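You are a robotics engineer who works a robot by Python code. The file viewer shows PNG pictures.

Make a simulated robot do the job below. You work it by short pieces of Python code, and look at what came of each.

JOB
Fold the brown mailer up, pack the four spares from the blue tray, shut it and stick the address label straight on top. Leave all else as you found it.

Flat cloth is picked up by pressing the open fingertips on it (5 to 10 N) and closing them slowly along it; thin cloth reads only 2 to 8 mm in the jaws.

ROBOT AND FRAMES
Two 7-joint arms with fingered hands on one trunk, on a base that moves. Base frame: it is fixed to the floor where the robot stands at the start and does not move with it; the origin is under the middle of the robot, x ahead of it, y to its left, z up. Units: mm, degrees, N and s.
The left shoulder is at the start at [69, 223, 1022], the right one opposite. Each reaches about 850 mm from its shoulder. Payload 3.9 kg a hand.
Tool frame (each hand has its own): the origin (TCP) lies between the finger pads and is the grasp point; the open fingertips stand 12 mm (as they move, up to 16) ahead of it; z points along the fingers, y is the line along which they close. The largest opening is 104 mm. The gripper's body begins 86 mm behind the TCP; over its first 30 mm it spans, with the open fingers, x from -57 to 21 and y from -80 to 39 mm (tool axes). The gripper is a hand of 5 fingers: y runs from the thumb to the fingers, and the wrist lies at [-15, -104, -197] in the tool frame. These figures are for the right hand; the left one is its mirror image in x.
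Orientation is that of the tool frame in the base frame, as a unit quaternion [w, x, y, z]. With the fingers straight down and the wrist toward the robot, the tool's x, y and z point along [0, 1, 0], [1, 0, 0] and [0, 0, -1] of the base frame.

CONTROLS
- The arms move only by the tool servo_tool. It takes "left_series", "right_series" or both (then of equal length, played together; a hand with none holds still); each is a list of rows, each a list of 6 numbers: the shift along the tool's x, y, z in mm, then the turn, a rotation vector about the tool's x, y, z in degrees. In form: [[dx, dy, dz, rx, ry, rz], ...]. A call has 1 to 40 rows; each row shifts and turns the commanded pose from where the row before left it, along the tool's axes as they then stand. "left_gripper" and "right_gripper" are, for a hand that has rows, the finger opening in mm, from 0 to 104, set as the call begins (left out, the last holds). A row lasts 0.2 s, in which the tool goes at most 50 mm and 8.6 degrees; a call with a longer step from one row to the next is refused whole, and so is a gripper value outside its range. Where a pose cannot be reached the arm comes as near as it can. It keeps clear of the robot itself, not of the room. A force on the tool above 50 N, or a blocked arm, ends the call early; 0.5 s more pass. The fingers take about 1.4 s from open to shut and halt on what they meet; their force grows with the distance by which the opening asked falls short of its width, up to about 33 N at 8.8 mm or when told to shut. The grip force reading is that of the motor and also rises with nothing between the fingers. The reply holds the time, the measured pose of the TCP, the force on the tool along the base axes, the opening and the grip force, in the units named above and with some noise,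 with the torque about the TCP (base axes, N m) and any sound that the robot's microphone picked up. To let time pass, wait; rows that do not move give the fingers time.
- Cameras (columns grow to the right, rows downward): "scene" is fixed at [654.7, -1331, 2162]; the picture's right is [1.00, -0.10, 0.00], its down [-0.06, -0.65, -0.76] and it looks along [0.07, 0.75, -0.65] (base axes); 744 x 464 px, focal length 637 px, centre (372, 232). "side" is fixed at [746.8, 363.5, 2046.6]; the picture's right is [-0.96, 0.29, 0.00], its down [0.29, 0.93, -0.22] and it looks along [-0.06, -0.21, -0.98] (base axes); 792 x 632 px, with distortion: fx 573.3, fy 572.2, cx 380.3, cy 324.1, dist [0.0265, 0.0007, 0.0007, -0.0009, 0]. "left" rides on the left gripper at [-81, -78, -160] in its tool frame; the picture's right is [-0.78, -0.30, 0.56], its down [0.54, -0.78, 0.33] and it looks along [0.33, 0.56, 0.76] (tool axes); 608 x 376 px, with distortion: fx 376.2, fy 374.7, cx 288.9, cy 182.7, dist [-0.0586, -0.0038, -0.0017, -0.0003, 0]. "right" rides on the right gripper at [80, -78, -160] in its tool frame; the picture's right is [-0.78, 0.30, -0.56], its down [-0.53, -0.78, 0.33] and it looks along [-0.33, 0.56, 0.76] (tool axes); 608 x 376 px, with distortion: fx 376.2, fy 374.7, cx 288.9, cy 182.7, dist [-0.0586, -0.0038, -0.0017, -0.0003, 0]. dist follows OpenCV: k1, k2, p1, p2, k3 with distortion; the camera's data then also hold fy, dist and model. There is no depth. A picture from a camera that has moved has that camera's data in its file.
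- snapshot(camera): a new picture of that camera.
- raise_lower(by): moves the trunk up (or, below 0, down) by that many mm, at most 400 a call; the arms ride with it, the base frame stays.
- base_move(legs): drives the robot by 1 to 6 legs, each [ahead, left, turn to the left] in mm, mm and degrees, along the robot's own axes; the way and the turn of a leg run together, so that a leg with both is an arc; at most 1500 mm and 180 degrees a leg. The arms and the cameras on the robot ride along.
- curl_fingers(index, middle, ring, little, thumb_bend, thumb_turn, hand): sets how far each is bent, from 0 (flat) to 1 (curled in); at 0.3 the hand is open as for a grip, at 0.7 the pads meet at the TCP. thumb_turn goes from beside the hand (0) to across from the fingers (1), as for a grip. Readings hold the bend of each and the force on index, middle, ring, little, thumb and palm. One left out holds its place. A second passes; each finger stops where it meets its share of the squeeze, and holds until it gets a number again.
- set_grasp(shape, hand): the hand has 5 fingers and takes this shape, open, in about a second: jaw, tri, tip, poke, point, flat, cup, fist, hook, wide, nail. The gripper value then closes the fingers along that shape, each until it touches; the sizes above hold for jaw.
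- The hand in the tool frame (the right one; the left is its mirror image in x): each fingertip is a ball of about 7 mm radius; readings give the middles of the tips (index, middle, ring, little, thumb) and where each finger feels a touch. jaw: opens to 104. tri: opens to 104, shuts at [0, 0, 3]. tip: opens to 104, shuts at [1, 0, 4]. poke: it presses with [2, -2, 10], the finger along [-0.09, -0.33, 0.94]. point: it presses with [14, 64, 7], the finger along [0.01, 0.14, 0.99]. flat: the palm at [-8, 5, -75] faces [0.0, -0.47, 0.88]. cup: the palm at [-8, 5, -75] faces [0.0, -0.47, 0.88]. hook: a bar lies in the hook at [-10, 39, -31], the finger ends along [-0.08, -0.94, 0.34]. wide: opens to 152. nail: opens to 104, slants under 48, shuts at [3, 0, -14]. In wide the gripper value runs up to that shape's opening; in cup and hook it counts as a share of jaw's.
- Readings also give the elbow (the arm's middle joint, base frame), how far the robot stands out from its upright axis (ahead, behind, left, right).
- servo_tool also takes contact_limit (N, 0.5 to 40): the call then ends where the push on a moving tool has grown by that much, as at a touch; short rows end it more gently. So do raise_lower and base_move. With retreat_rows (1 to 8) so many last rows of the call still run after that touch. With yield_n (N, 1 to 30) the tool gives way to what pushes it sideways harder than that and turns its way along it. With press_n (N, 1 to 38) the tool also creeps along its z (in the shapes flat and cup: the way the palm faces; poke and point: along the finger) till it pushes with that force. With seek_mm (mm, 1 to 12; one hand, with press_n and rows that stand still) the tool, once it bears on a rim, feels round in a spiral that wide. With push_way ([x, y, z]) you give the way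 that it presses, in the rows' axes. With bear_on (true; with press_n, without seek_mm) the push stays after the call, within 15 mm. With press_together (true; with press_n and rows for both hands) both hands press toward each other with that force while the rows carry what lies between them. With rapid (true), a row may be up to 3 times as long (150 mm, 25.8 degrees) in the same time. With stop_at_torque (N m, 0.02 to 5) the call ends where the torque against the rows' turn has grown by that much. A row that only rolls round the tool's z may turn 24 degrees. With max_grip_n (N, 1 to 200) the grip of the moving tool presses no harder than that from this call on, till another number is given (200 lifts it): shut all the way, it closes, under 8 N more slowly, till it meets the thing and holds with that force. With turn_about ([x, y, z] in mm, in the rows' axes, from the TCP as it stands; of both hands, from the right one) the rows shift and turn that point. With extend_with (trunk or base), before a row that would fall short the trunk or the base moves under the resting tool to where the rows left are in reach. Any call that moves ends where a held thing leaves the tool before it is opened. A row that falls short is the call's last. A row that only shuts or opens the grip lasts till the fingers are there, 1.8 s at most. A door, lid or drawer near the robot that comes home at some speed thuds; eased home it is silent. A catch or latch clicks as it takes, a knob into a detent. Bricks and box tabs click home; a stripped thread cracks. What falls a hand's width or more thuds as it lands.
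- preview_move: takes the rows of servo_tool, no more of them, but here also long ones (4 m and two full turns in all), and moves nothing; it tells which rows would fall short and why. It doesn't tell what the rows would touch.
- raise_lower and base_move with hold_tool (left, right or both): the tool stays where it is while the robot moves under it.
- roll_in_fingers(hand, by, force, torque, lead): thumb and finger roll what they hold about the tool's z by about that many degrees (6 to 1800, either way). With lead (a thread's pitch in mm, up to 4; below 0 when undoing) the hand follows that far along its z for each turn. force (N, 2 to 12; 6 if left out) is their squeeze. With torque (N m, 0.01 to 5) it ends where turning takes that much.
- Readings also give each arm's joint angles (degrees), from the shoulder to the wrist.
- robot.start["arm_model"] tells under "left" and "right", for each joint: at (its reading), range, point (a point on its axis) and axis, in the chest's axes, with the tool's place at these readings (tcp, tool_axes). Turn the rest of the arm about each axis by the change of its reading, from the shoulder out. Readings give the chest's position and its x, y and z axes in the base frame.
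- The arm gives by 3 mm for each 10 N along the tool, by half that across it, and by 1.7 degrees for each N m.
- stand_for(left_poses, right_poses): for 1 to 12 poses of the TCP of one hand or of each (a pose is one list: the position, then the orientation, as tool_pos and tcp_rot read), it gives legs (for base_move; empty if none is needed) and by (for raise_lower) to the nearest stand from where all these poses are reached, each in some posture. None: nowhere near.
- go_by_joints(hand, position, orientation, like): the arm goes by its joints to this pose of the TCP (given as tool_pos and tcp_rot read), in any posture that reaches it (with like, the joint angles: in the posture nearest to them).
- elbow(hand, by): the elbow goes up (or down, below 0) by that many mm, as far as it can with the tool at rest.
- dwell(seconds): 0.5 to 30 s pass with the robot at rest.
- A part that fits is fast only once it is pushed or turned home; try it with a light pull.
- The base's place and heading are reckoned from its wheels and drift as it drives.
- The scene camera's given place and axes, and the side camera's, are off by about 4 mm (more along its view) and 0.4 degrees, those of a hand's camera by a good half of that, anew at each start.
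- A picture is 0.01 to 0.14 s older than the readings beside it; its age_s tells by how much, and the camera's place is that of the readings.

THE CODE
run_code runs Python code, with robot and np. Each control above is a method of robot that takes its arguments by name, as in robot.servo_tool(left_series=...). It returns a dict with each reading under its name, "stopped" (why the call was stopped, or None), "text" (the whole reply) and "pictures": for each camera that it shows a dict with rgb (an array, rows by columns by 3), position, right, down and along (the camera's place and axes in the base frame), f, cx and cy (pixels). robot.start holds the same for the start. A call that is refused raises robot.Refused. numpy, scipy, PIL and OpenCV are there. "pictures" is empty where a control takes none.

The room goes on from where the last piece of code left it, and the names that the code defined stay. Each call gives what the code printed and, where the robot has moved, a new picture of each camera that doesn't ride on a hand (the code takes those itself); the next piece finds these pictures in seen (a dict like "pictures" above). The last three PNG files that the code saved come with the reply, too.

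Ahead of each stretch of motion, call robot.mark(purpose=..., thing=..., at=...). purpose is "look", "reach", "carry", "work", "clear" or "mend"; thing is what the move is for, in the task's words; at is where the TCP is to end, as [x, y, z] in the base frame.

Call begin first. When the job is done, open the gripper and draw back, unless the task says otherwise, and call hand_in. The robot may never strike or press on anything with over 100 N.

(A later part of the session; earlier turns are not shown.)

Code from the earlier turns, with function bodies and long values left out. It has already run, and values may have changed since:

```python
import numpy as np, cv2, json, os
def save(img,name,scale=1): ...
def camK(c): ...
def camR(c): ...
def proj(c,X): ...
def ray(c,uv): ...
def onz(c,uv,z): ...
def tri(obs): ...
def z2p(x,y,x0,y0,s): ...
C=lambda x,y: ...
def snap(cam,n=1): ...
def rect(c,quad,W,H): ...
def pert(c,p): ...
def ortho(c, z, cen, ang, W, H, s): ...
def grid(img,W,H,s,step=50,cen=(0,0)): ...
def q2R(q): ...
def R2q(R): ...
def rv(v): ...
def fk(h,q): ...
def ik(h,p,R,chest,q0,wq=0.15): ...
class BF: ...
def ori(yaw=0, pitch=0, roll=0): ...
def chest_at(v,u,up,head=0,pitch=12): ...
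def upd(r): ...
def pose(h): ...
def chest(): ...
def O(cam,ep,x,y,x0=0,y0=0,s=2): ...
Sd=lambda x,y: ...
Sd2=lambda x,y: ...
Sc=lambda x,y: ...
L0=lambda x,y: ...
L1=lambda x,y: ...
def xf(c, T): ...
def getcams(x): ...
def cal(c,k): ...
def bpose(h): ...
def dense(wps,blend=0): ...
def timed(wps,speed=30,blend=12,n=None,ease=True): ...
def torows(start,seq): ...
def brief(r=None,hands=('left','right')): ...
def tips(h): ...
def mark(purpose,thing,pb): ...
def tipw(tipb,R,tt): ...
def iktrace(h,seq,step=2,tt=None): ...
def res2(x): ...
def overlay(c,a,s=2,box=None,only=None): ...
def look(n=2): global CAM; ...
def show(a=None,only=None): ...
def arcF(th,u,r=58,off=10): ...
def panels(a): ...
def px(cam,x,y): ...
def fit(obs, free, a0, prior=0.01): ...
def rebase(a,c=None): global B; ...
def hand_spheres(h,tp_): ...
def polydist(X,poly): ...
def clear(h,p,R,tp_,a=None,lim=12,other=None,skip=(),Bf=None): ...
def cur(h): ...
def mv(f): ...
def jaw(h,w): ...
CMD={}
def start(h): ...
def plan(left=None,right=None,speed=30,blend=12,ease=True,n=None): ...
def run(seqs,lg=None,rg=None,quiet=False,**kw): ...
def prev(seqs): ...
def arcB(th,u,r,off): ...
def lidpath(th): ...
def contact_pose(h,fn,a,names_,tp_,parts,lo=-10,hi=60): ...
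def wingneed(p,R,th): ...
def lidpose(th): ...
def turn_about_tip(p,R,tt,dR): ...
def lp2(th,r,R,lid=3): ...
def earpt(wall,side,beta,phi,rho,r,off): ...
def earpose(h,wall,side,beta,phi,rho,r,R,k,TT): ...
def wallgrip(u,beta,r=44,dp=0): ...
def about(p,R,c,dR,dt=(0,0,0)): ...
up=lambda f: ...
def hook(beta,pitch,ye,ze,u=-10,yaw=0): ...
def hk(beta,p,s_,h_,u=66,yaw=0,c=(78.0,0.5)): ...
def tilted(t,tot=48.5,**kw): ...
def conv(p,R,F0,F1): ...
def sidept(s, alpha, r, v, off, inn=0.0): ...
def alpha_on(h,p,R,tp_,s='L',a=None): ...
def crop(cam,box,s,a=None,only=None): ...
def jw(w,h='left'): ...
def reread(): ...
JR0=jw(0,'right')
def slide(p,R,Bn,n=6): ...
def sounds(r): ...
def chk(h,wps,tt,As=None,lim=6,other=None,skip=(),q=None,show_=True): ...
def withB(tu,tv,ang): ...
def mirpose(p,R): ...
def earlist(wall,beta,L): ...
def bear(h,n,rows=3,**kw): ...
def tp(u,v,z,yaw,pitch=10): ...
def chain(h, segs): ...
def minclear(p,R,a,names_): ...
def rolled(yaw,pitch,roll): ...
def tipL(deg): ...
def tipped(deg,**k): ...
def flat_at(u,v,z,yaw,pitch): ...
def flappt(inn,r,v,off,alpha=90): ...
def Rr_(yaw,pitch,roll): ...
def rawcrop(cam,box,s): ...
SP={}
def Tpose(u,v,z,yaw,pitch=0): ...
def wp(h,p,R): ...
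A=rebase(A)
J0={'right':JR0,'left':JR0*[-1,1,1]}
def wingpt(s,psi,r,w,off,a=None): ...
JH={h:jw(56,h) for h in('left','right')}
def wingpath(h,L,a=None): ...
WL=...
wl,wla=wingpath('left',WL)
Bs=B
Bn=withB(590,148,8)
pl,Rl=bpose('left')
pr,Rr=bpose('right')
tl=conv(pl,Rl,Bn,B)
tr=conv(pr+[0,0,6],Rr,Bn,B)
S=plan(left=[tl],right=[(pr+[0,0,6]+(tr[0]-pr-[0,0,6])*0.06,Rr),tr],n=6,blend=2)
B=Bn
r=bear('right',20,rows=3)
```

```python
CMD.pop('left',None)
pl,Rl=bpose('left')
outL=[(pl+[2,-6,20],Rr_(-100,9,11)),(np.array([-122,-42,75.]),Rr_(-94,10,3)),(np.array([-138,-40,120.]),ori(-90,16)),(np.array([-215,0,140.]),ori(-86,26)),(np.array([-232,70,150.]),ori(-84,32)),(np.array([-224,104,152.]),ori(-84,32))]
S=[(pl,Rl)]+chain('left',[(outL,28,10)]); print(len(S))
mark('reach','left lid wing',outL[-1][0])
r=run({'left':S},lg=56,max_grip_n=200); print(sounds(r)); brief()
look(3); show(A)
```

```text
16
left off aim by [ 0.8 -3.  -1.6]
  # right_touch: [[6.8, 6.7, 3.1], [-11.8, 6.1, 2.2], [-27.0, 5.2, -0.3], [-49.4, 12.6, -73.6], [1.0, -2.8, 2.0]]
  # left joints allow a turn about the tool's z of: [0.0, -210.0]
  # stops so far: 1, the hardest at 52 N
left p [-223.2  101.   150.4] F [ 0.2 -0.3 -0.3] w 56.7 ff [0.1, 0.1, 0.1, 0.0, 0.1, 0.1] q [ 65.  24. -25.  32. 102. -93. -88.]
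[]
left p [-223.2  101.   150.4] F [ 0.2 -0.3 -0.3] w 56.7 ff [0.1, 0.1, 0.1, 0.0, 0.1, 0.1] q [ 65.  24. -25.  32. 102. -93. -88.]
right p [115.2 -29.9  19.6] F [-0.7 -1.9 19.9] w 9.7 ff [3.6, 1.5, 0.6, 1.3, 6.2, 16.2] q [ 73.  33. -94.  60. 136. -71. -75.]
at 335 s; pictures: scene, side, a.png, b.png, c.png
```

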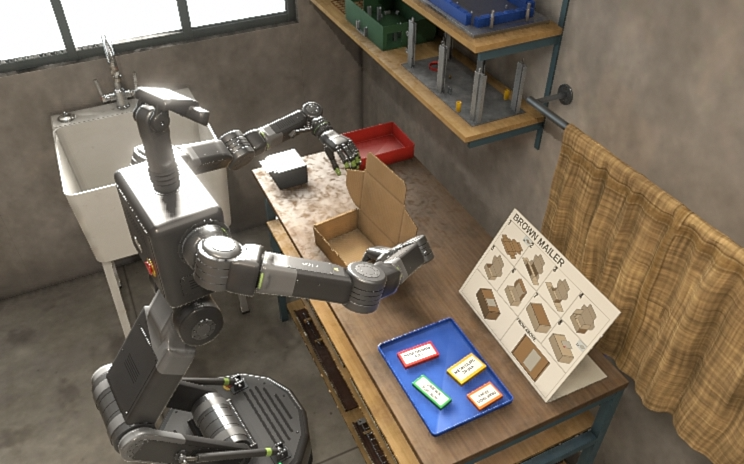

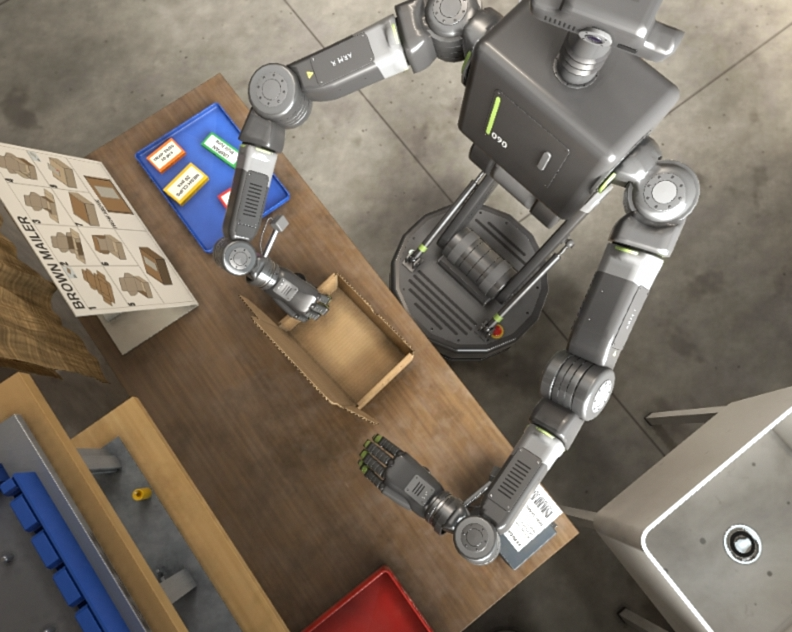

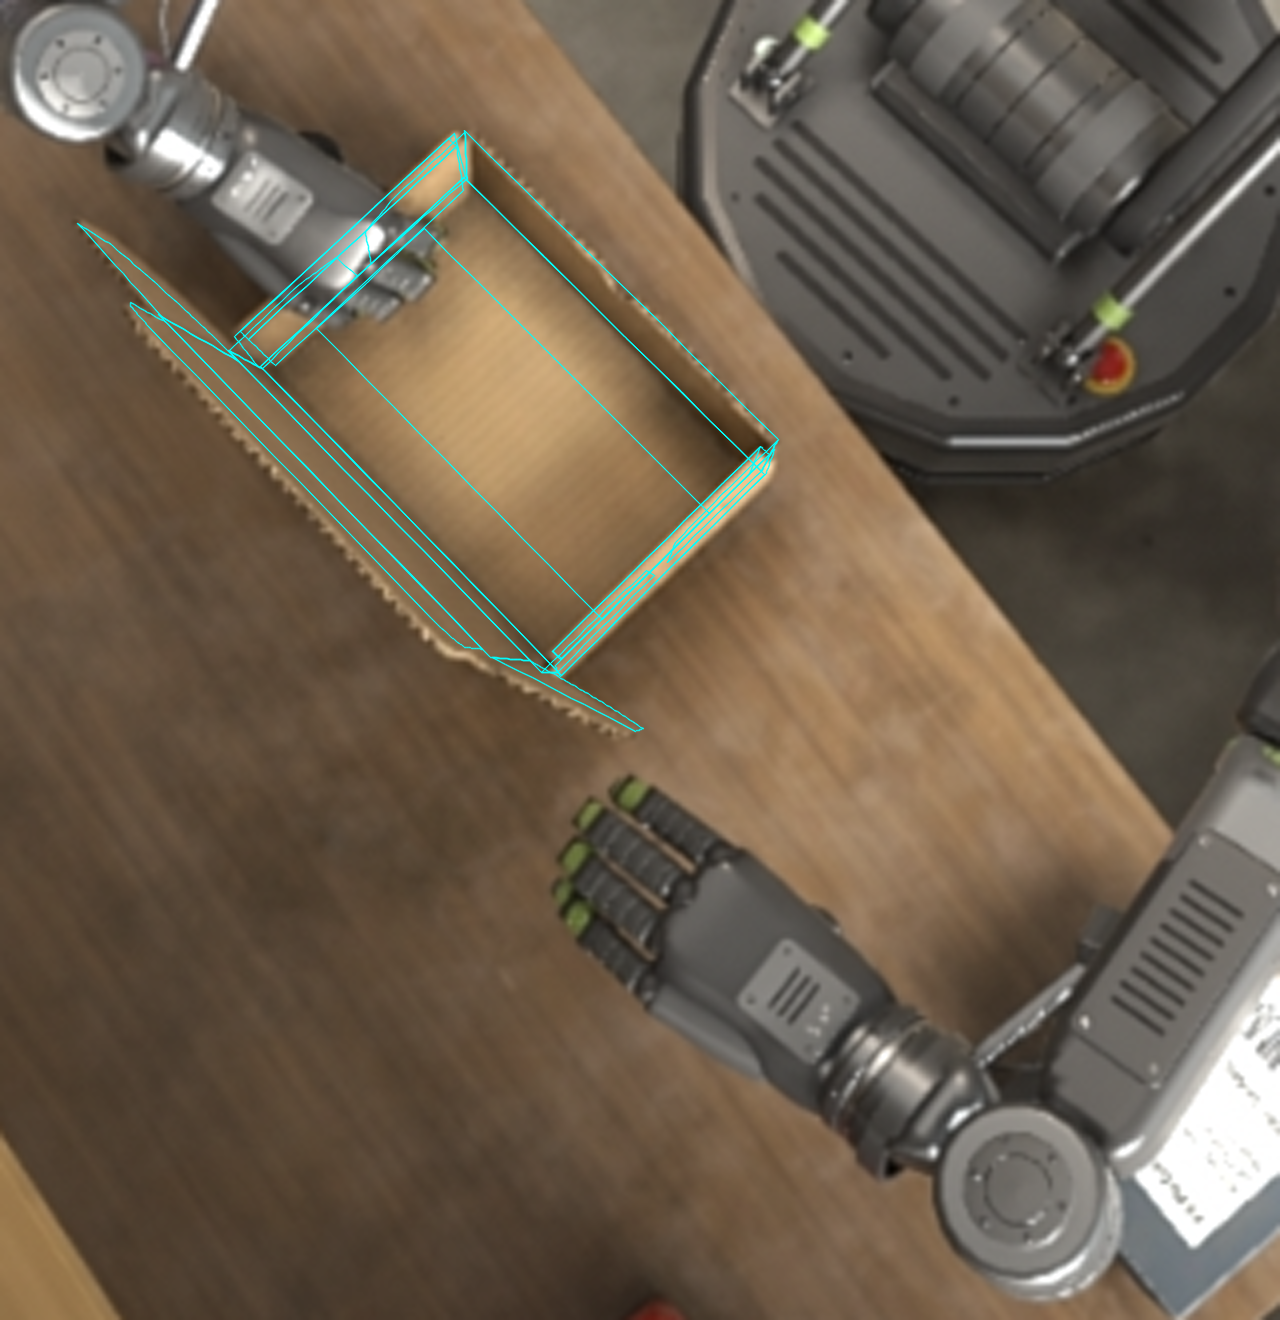

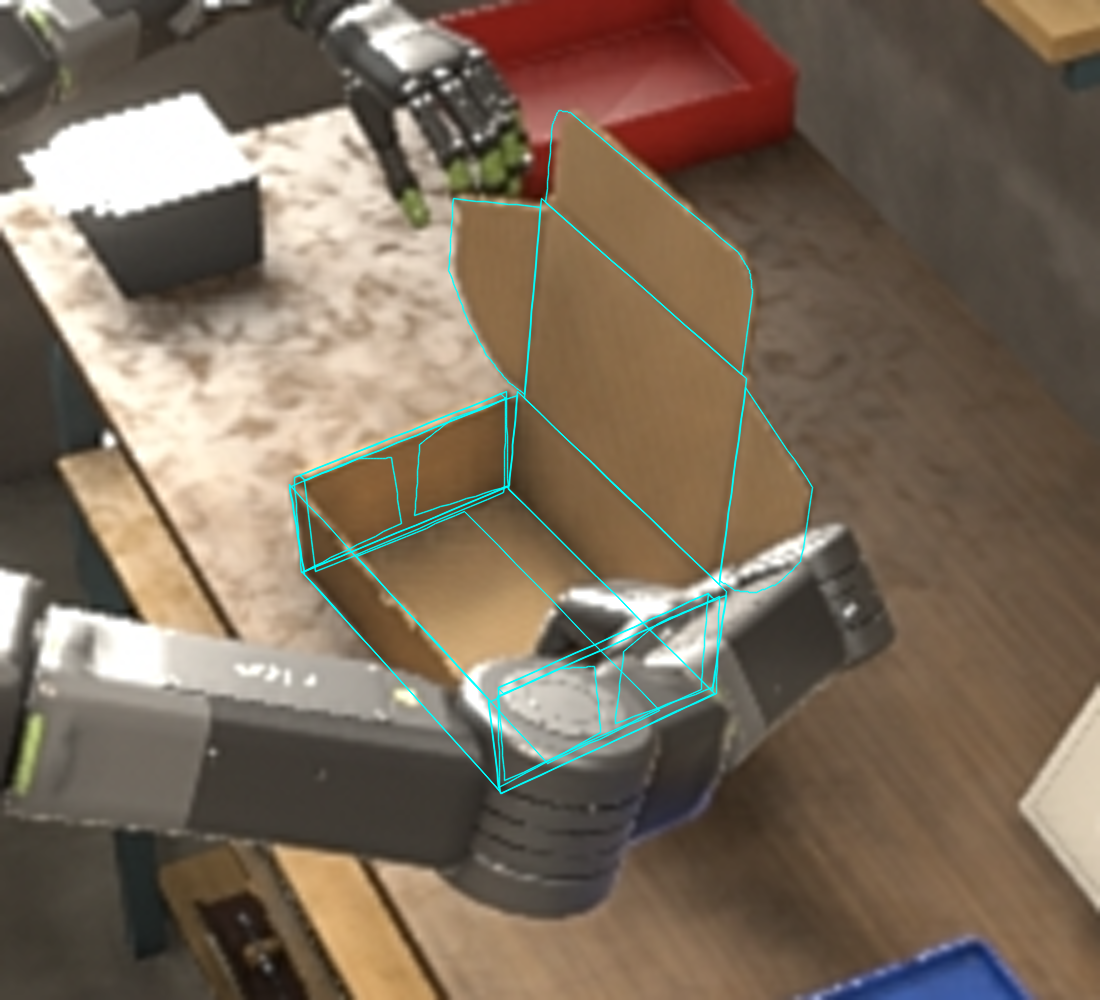

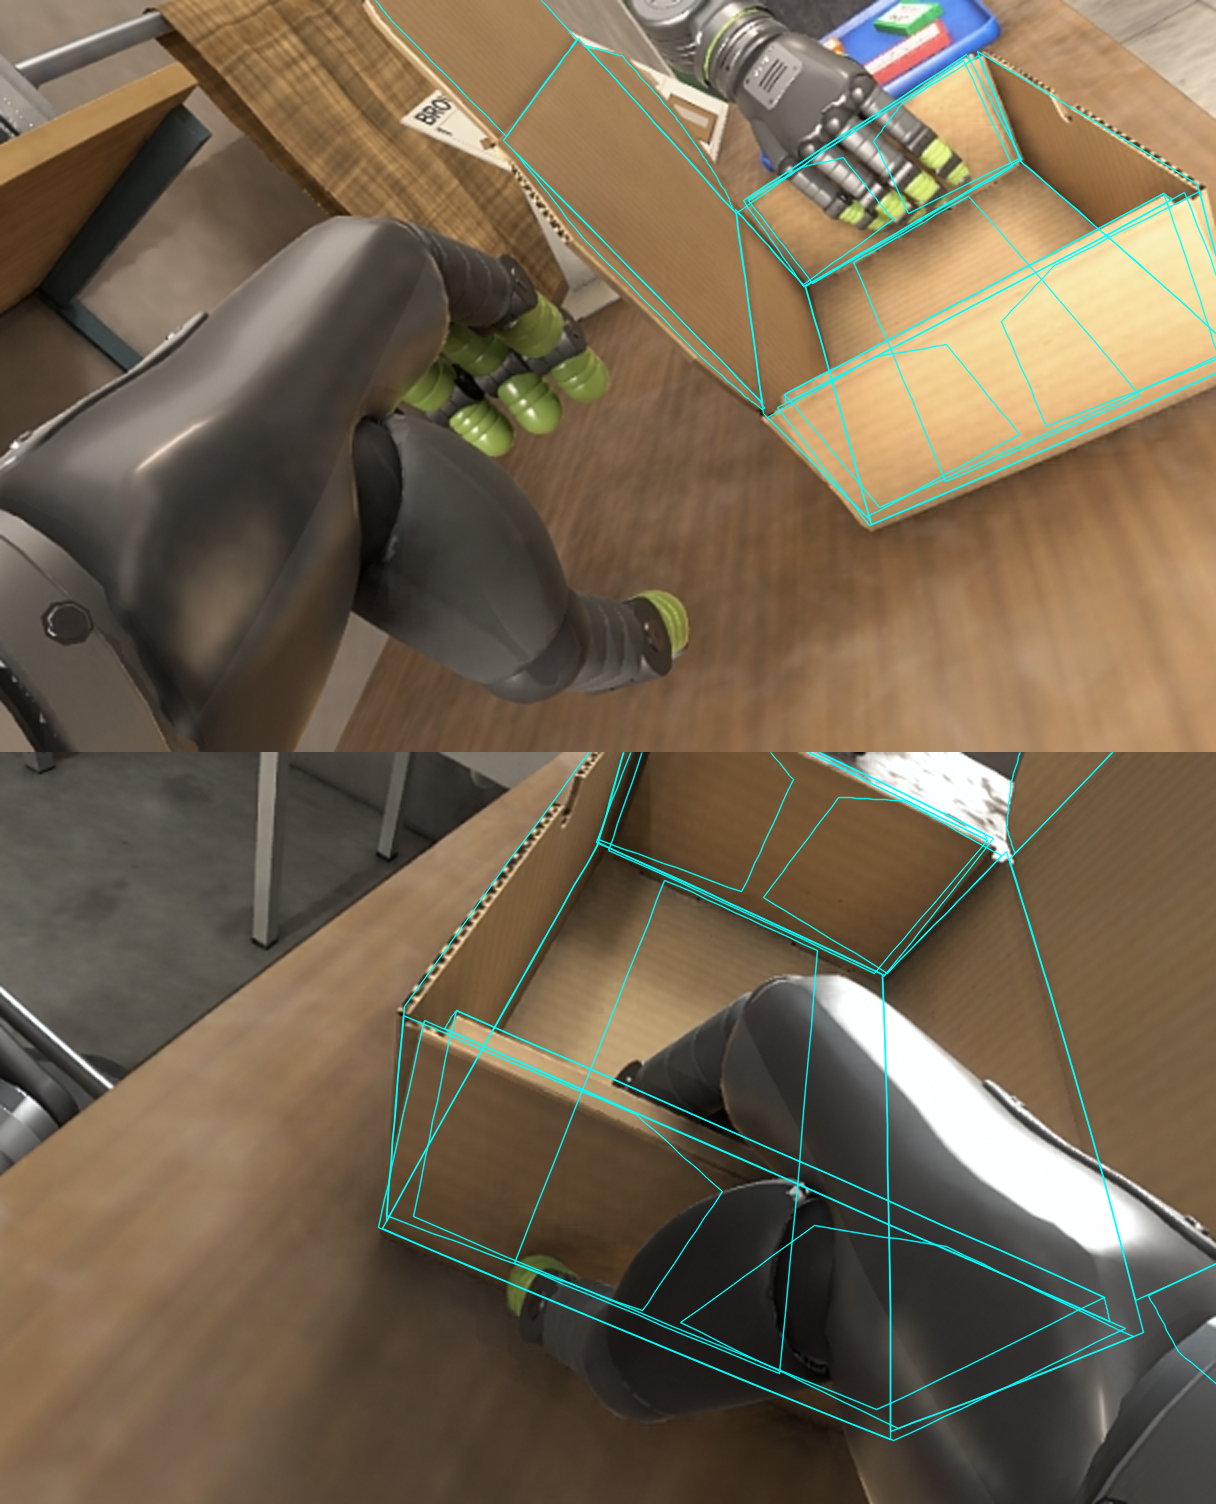

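```python
A.update(back=83.5,lid=-0.5,du=-1.5,dv=1,wingL=15); A=rebase(A)
WL=[(15,84,32,90,56),(45,80,32,90,54),(75,72,34,90,50),(105,60,38,90,46),(135,47,42,90,48),(158,37,45,90,53),(175,32,46,90,56)]
wl,wla=wingpath('left',WL)
pre=(wl[0][0]+[-2,7,0],wl[0][1]); endw=(wl[-1][0]+[0,2,0],wl[-1][1])
print(clear('left',*endw,JH['left'],wla[-1],lim=20,other=cur('right')))
S={'left':chain('left',[([pre]+wl[:-1]+[endw],22,5)])}; print(len(S['left']))
mark('work','left lid wing',endw[0])
r=run(S); print(sounds(r)); brief(hands=['right'])
look(2); show({**A,'wingL':175})
```

```text
frame [744.5 132.8 823.7] 28.1
{'little_tip/wingL': -2, 'ring_tip/wingL': -2, 'little_tip/lid': -1, 'middle_tip/wingL': -1, 'ring_tip/lid': 0, 'middle_tip/lid': 3}
17
left off aim by [-6.4  1.5  3.9]
  # left_touch: [[-1.0, 45.2, -37.1], [6.0, 34.9, 4.6], -, -, [1.0, -41.3, 10.6]]
  # right_touch: [[6.8, 2.8, 5.0], [-14.7, 6.3, 8.2], [-29.6, 6.1, 4.0], -, [1.5, -7.3, 1.9]]
  # left joints allow a turn about the tool's z of: [290.0, -20.0]
  # stops so far: 1, the hardest at 52 N
left p [-79.5  55.2 151.9] F [-9.9 -0.9  5.7] w 58.8 ff [1.1, 5.1, 0.0, 0.1, 7.5, 0.0] q [ 18.  13. -18. 108.  34. -37. -12.]
[]
right p [119.3 -31.5  16.2] F [ 4.9  1.  19.9] w 9.0 ff [2.0, 2.5, 16.7, 0.1, 8.1, 0.0] q [ 72.  32. -94.  58. 136. -72. -75.]
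at 339 s; pictures: scene, side, a.png, b.png, c.png
```

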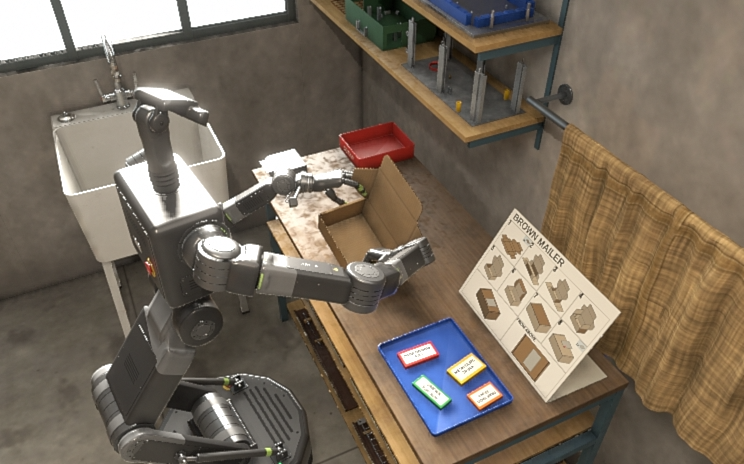

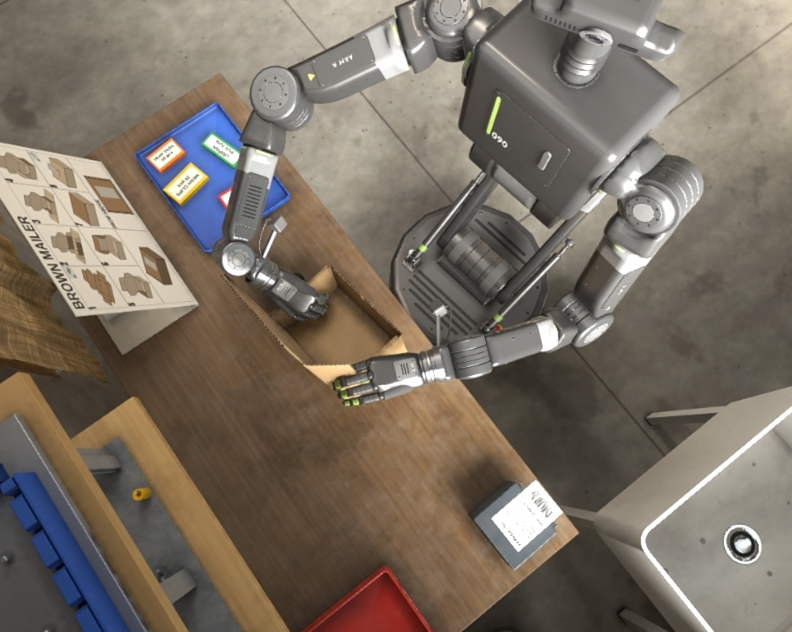

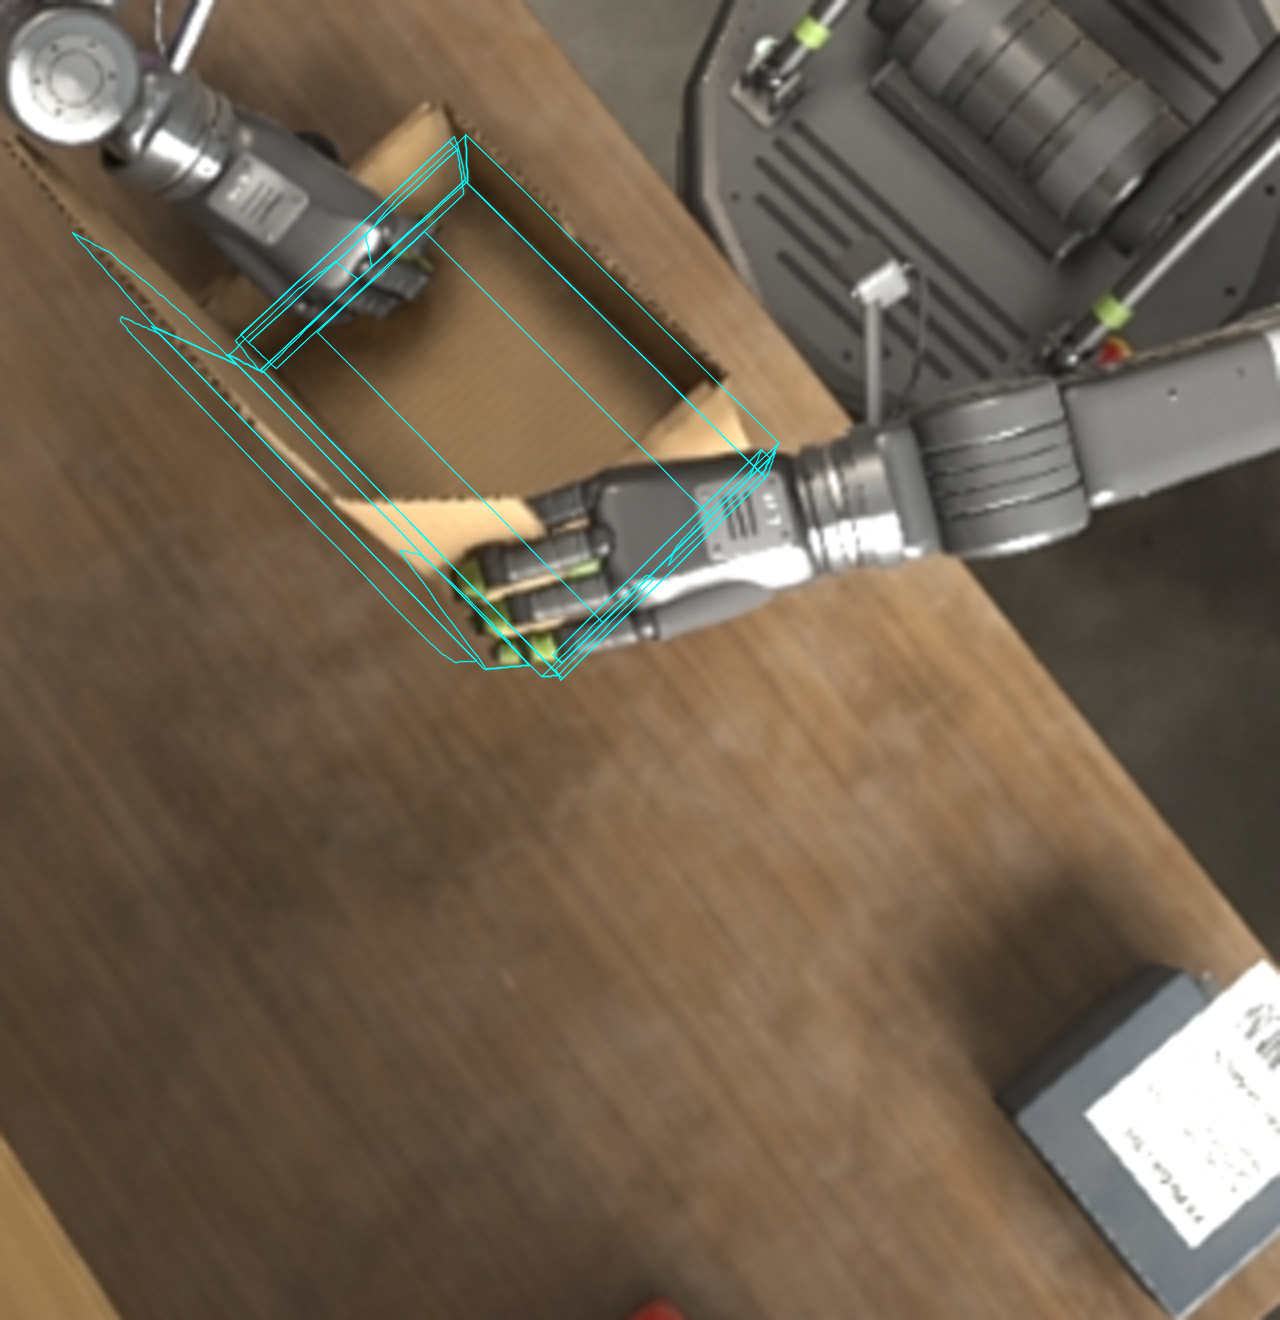

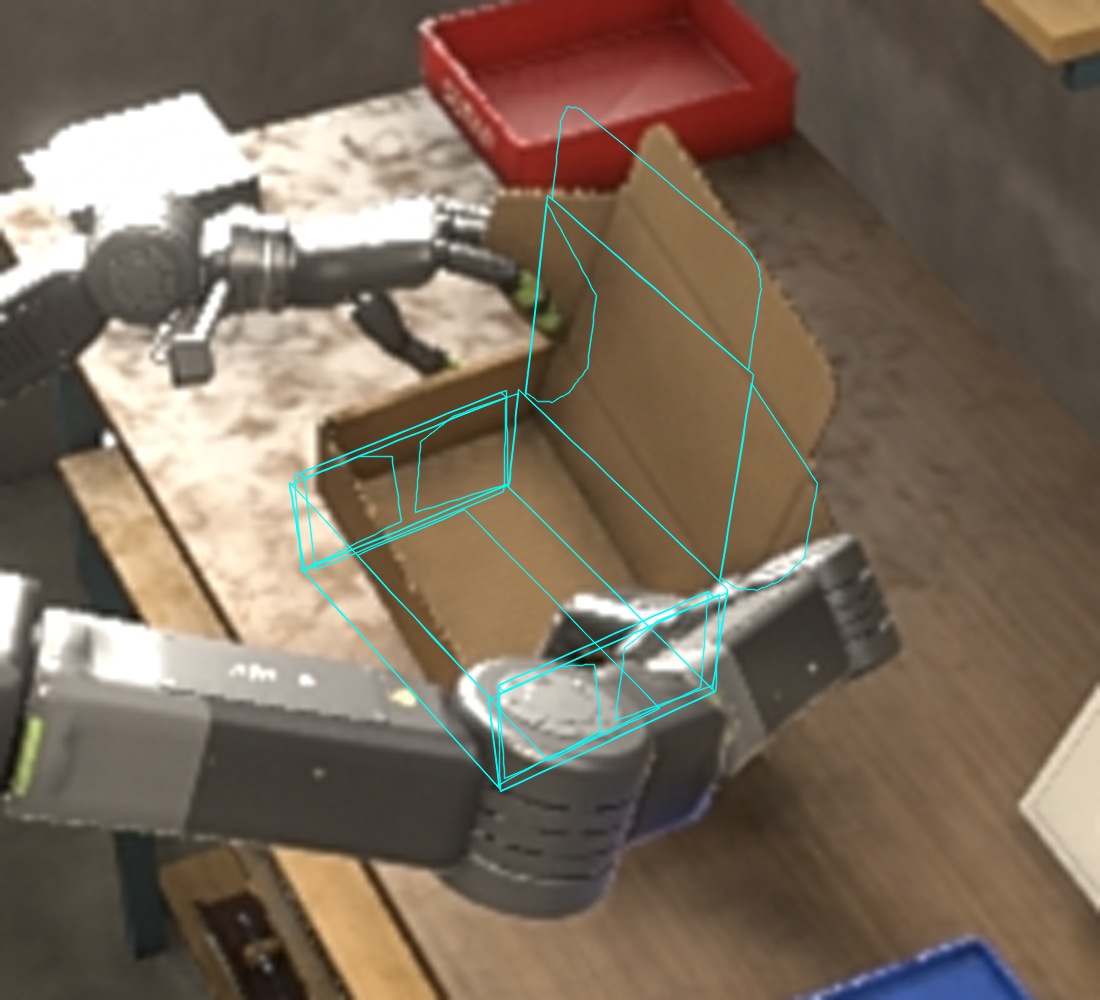

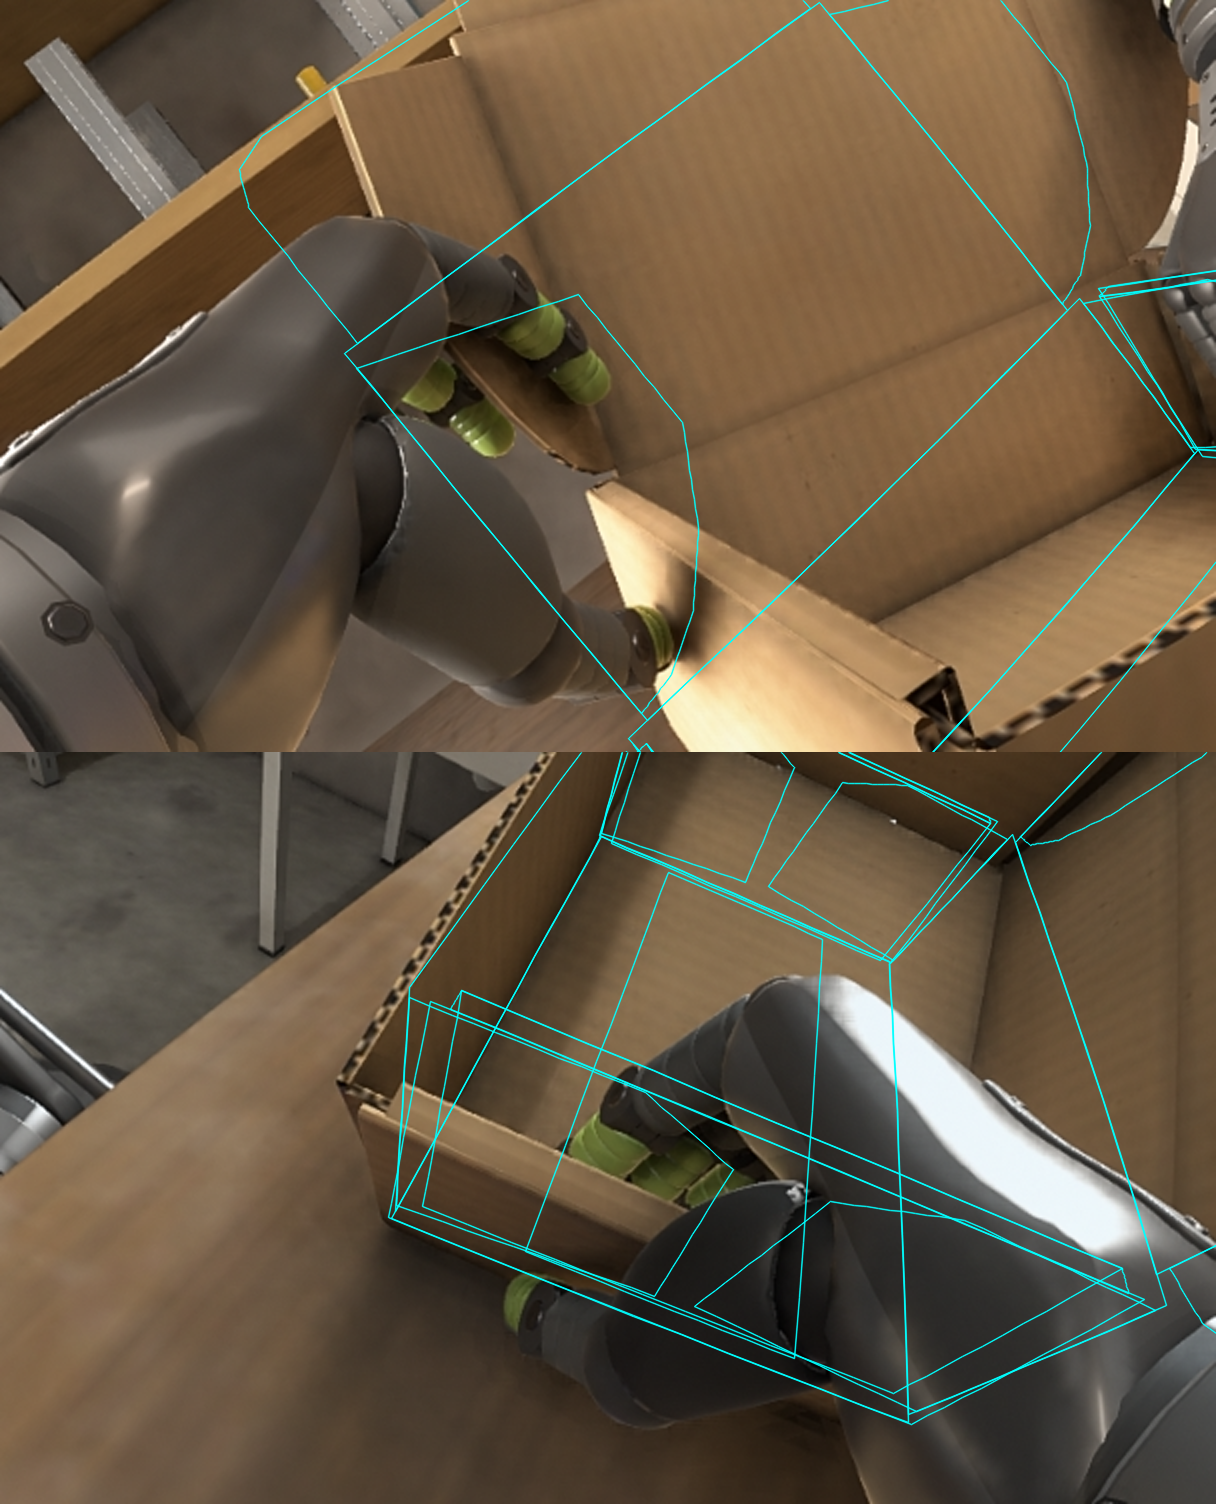

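```python
CMD.clear()
pl,Rl=bpose('left'); pr,Rr=bpose('right')
wL=[(pl+[-30,-3,0],Rl),(pl+[-66,-10,-2],Rl),(pl+[-112,-52,-2],ori(-42,42))]
SL=chain('left',[(wL,14,8)]); n=len(SL); print(n)
SR=[(pr+np.array([-3,0,11.])*min(1,max(0,(i-1)/4)),Rr) for i in range(n)]
mark('mend','let the tipped mailer settle',wL[-1][0])
r=run({'left':SL,'right':SR}); print(sounds(r))
look(2); show({**A,'wingL':30})
```

```text
12
left off aim by [ 3.4  2.  -3.7]
right off aim by [-2.  -2.9 -8.7]
  # right_touch: [[5.5, 3.9, 2.6], [-11.3, 5.3, 4.5], [-28.2, 6.2, -1.0], [-42.3, 6.8, -11.8], [1.5, -5.1, 2.3]]
  # left joints allow a turn about the tool's z of: [190.0, -90.0]
  # right joints allow a turn about the tool's z of: [220.0, -40.0]
  # stops so far: 1, the hardest at 52 N
left p [-188.1    5.2  146.2] F [-0.5  0.3  0.9] w 56.1 ff [0.1, 0.0, 0.0, 0.0, 0.1, 0.1] q [ 15.  43. -16. 111.  77. -32. -29.]
right p [114.3 -34.4  18.5] F [-1.9 -0.7  3.1] w 8.7 ff [2.1, 1.7, 1.3, 1.4, 6.1, 4.4] q [ 73.  32. -94.  60. 136. -72. -73.]
[]
at 342 s; pictures: scene, side, a.png, b.png, c.png
```

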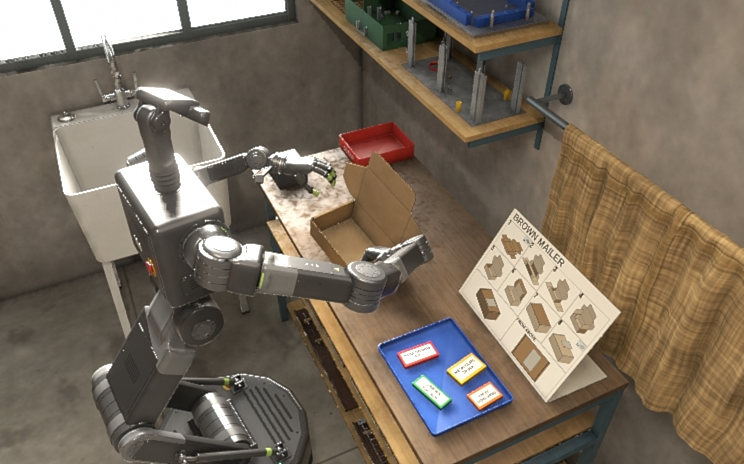

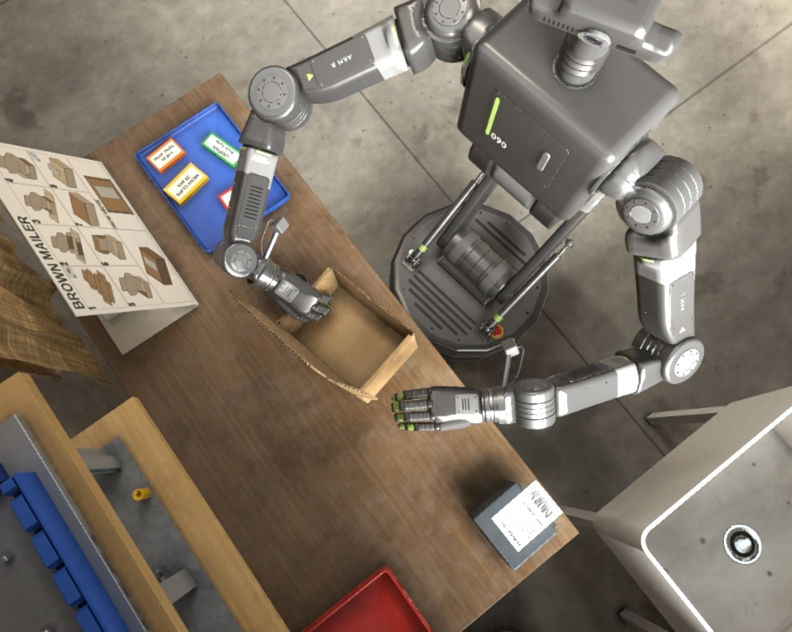

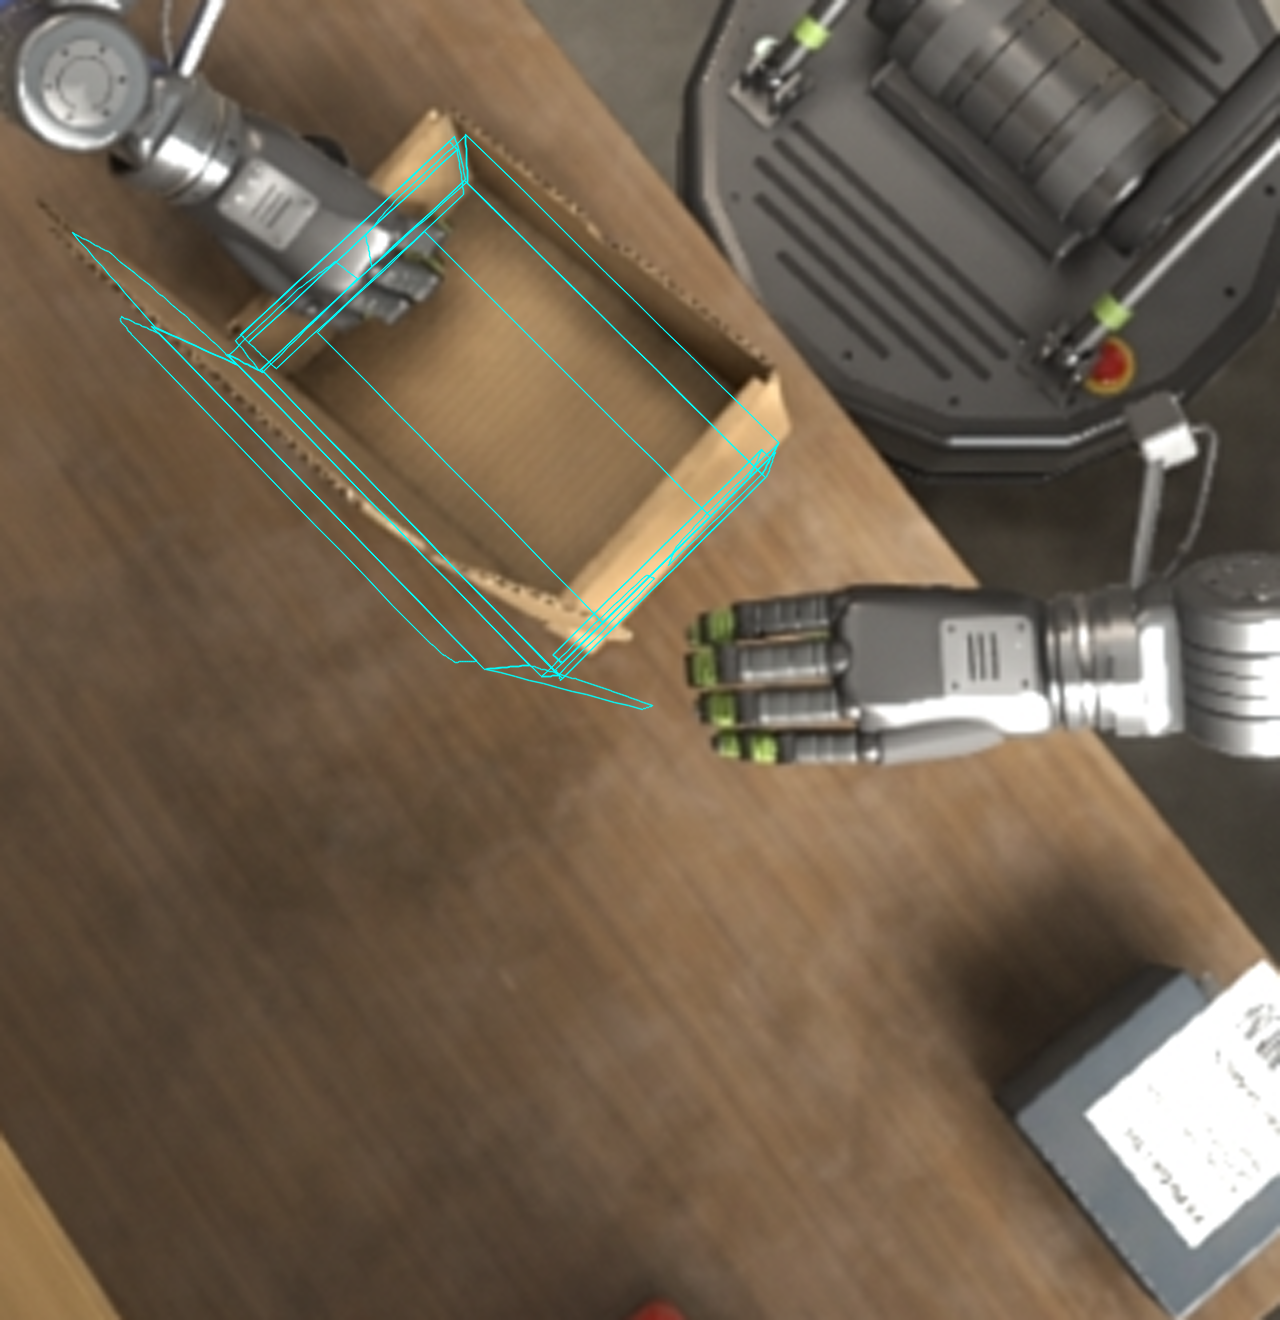

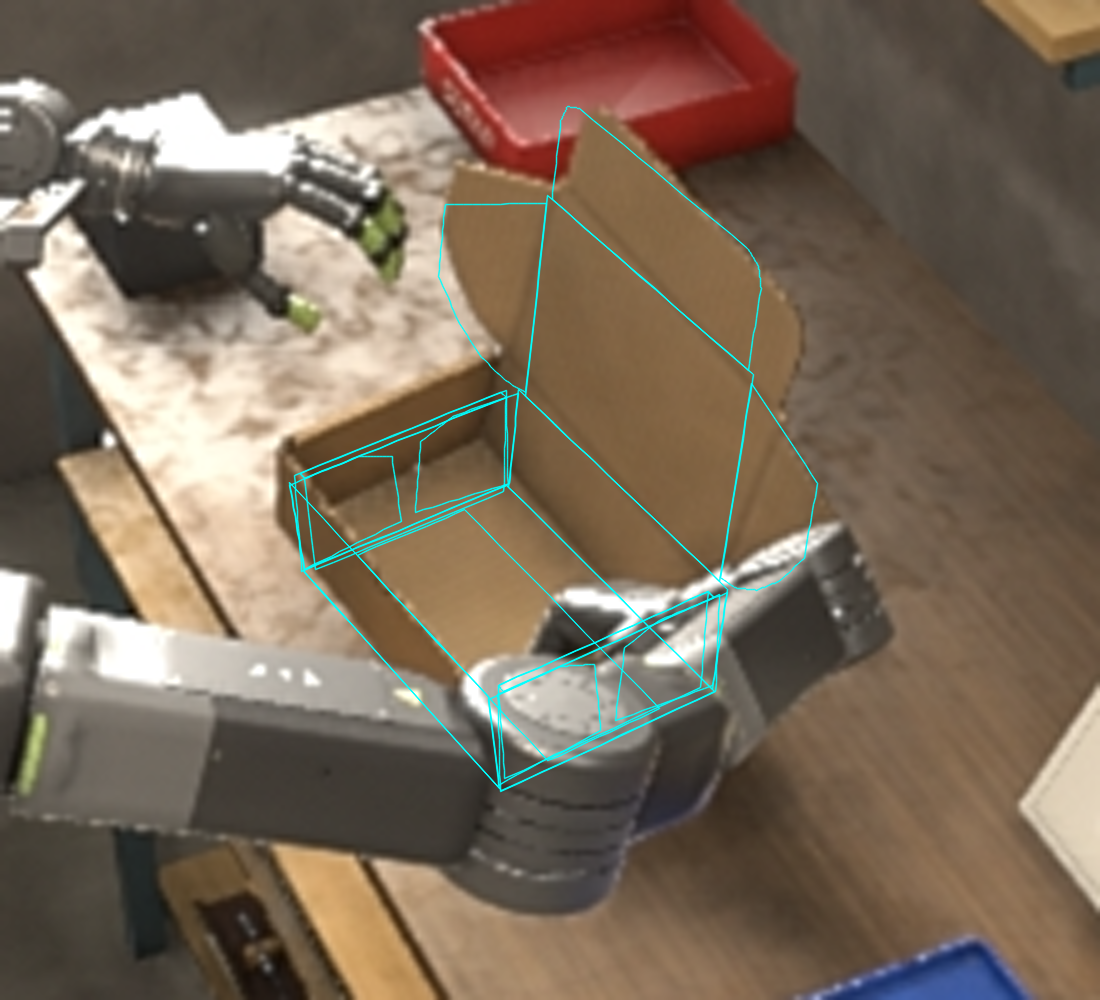

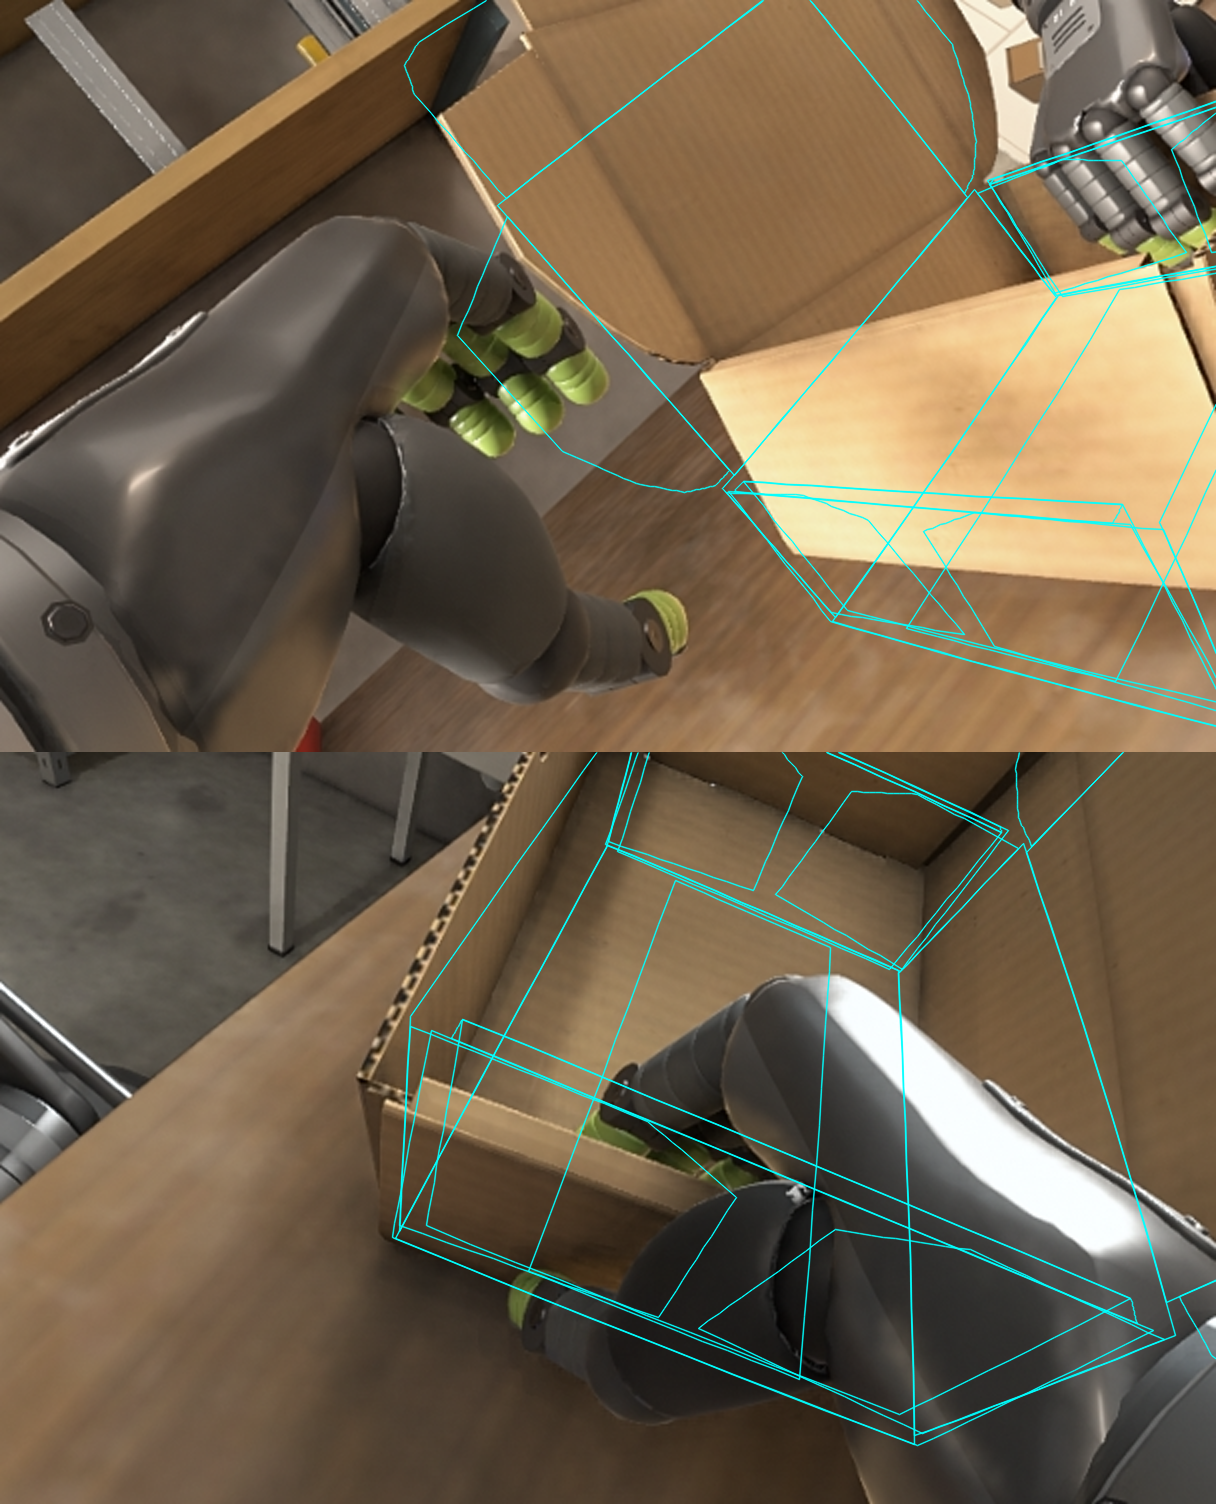

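```python
CMD.clear()
pl,Rl=bpose('left'); pr,Rr=bpose('right')
first=[(pr+[0,0,1.],Rr)]+[(pr+np.array([1,-1,5.])*i,Rr) for i in(1,2,3)]
preR=Tpose(*SP['red'][:2],62,90,2)
way=[(np.array([121,-42,72.]),Rr_(92,8,6)),(np.array([135,-44,118.]),ori(88,6)),(np.array([260,-58,112.]),ori(84,3)),preR]
SR=first+timed([first[-1]]+way,32,12); n=len(SR); print(n)
SL=timed([(pl,Rl),(pl+[-34,-22,0],ori(-52,36))],n=5); SL+= [SL[-1]]*(n-5)
chk('right',way,jw(68,'right'),A,lim=15,skip=('frontR','backR'))
mark('reach','red spare',Tpose(*SP['red'][:2],13,90)[0])
r=run({'left':SL,'right':SR},rg=68,max_grip_n=200); print(sounds(r))
look(3); show({**A,'wingL':30})
```

```text
20
0 [121 -42  72] q [ 65  44 -73  84 114 -66 -62] err 0 0 elb [ 424 -252  275] {}
1 [135 -44 118] q [ 64  49 -65  95 106 -66 -52] err 0 0 elb [ 447 -271  284] {}
2 [260 -58 112] q [ 58  63 -58  94 110 -71 -63] err 0 0 elb [ 495 -334  298] {}
3 [423 -75  62] q [ 46  70 -50  73 117 -80 -89] err 0 0 elb [ 512 -375  298] {}
left off aim by [ 2.8 -1.  -1.6]
right off aim by [ 2.  -2.  -0.1]
  # left joints allow a turn about the tool's z of: [160.0, -120.0]
  # right joints allow a turn about the tool's z of: [60.0, -100.0]
  # stops so far: 1, the hardest at 52 N
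left p [-219.3  -17.8  144.6] F [-0.  -0.2 -0.3] w 56.1 ff [0.0, 0.1, 0.1, 0.0, 0.1, 0.0] q [ 16.  49. -13. 107.  98. -44. -45.]
right p [424.9 -77.4  61.9] F [0.2 1.  0.6] w 65.9 ff [0.0, 0.0, 0.0, 0.1, 0.0, 0.0] q [ 76.  73. -93.  73. 132. -72. -95.]
[]
at 347 s; pictures: scene, side, a.png, b.png, c.png
```

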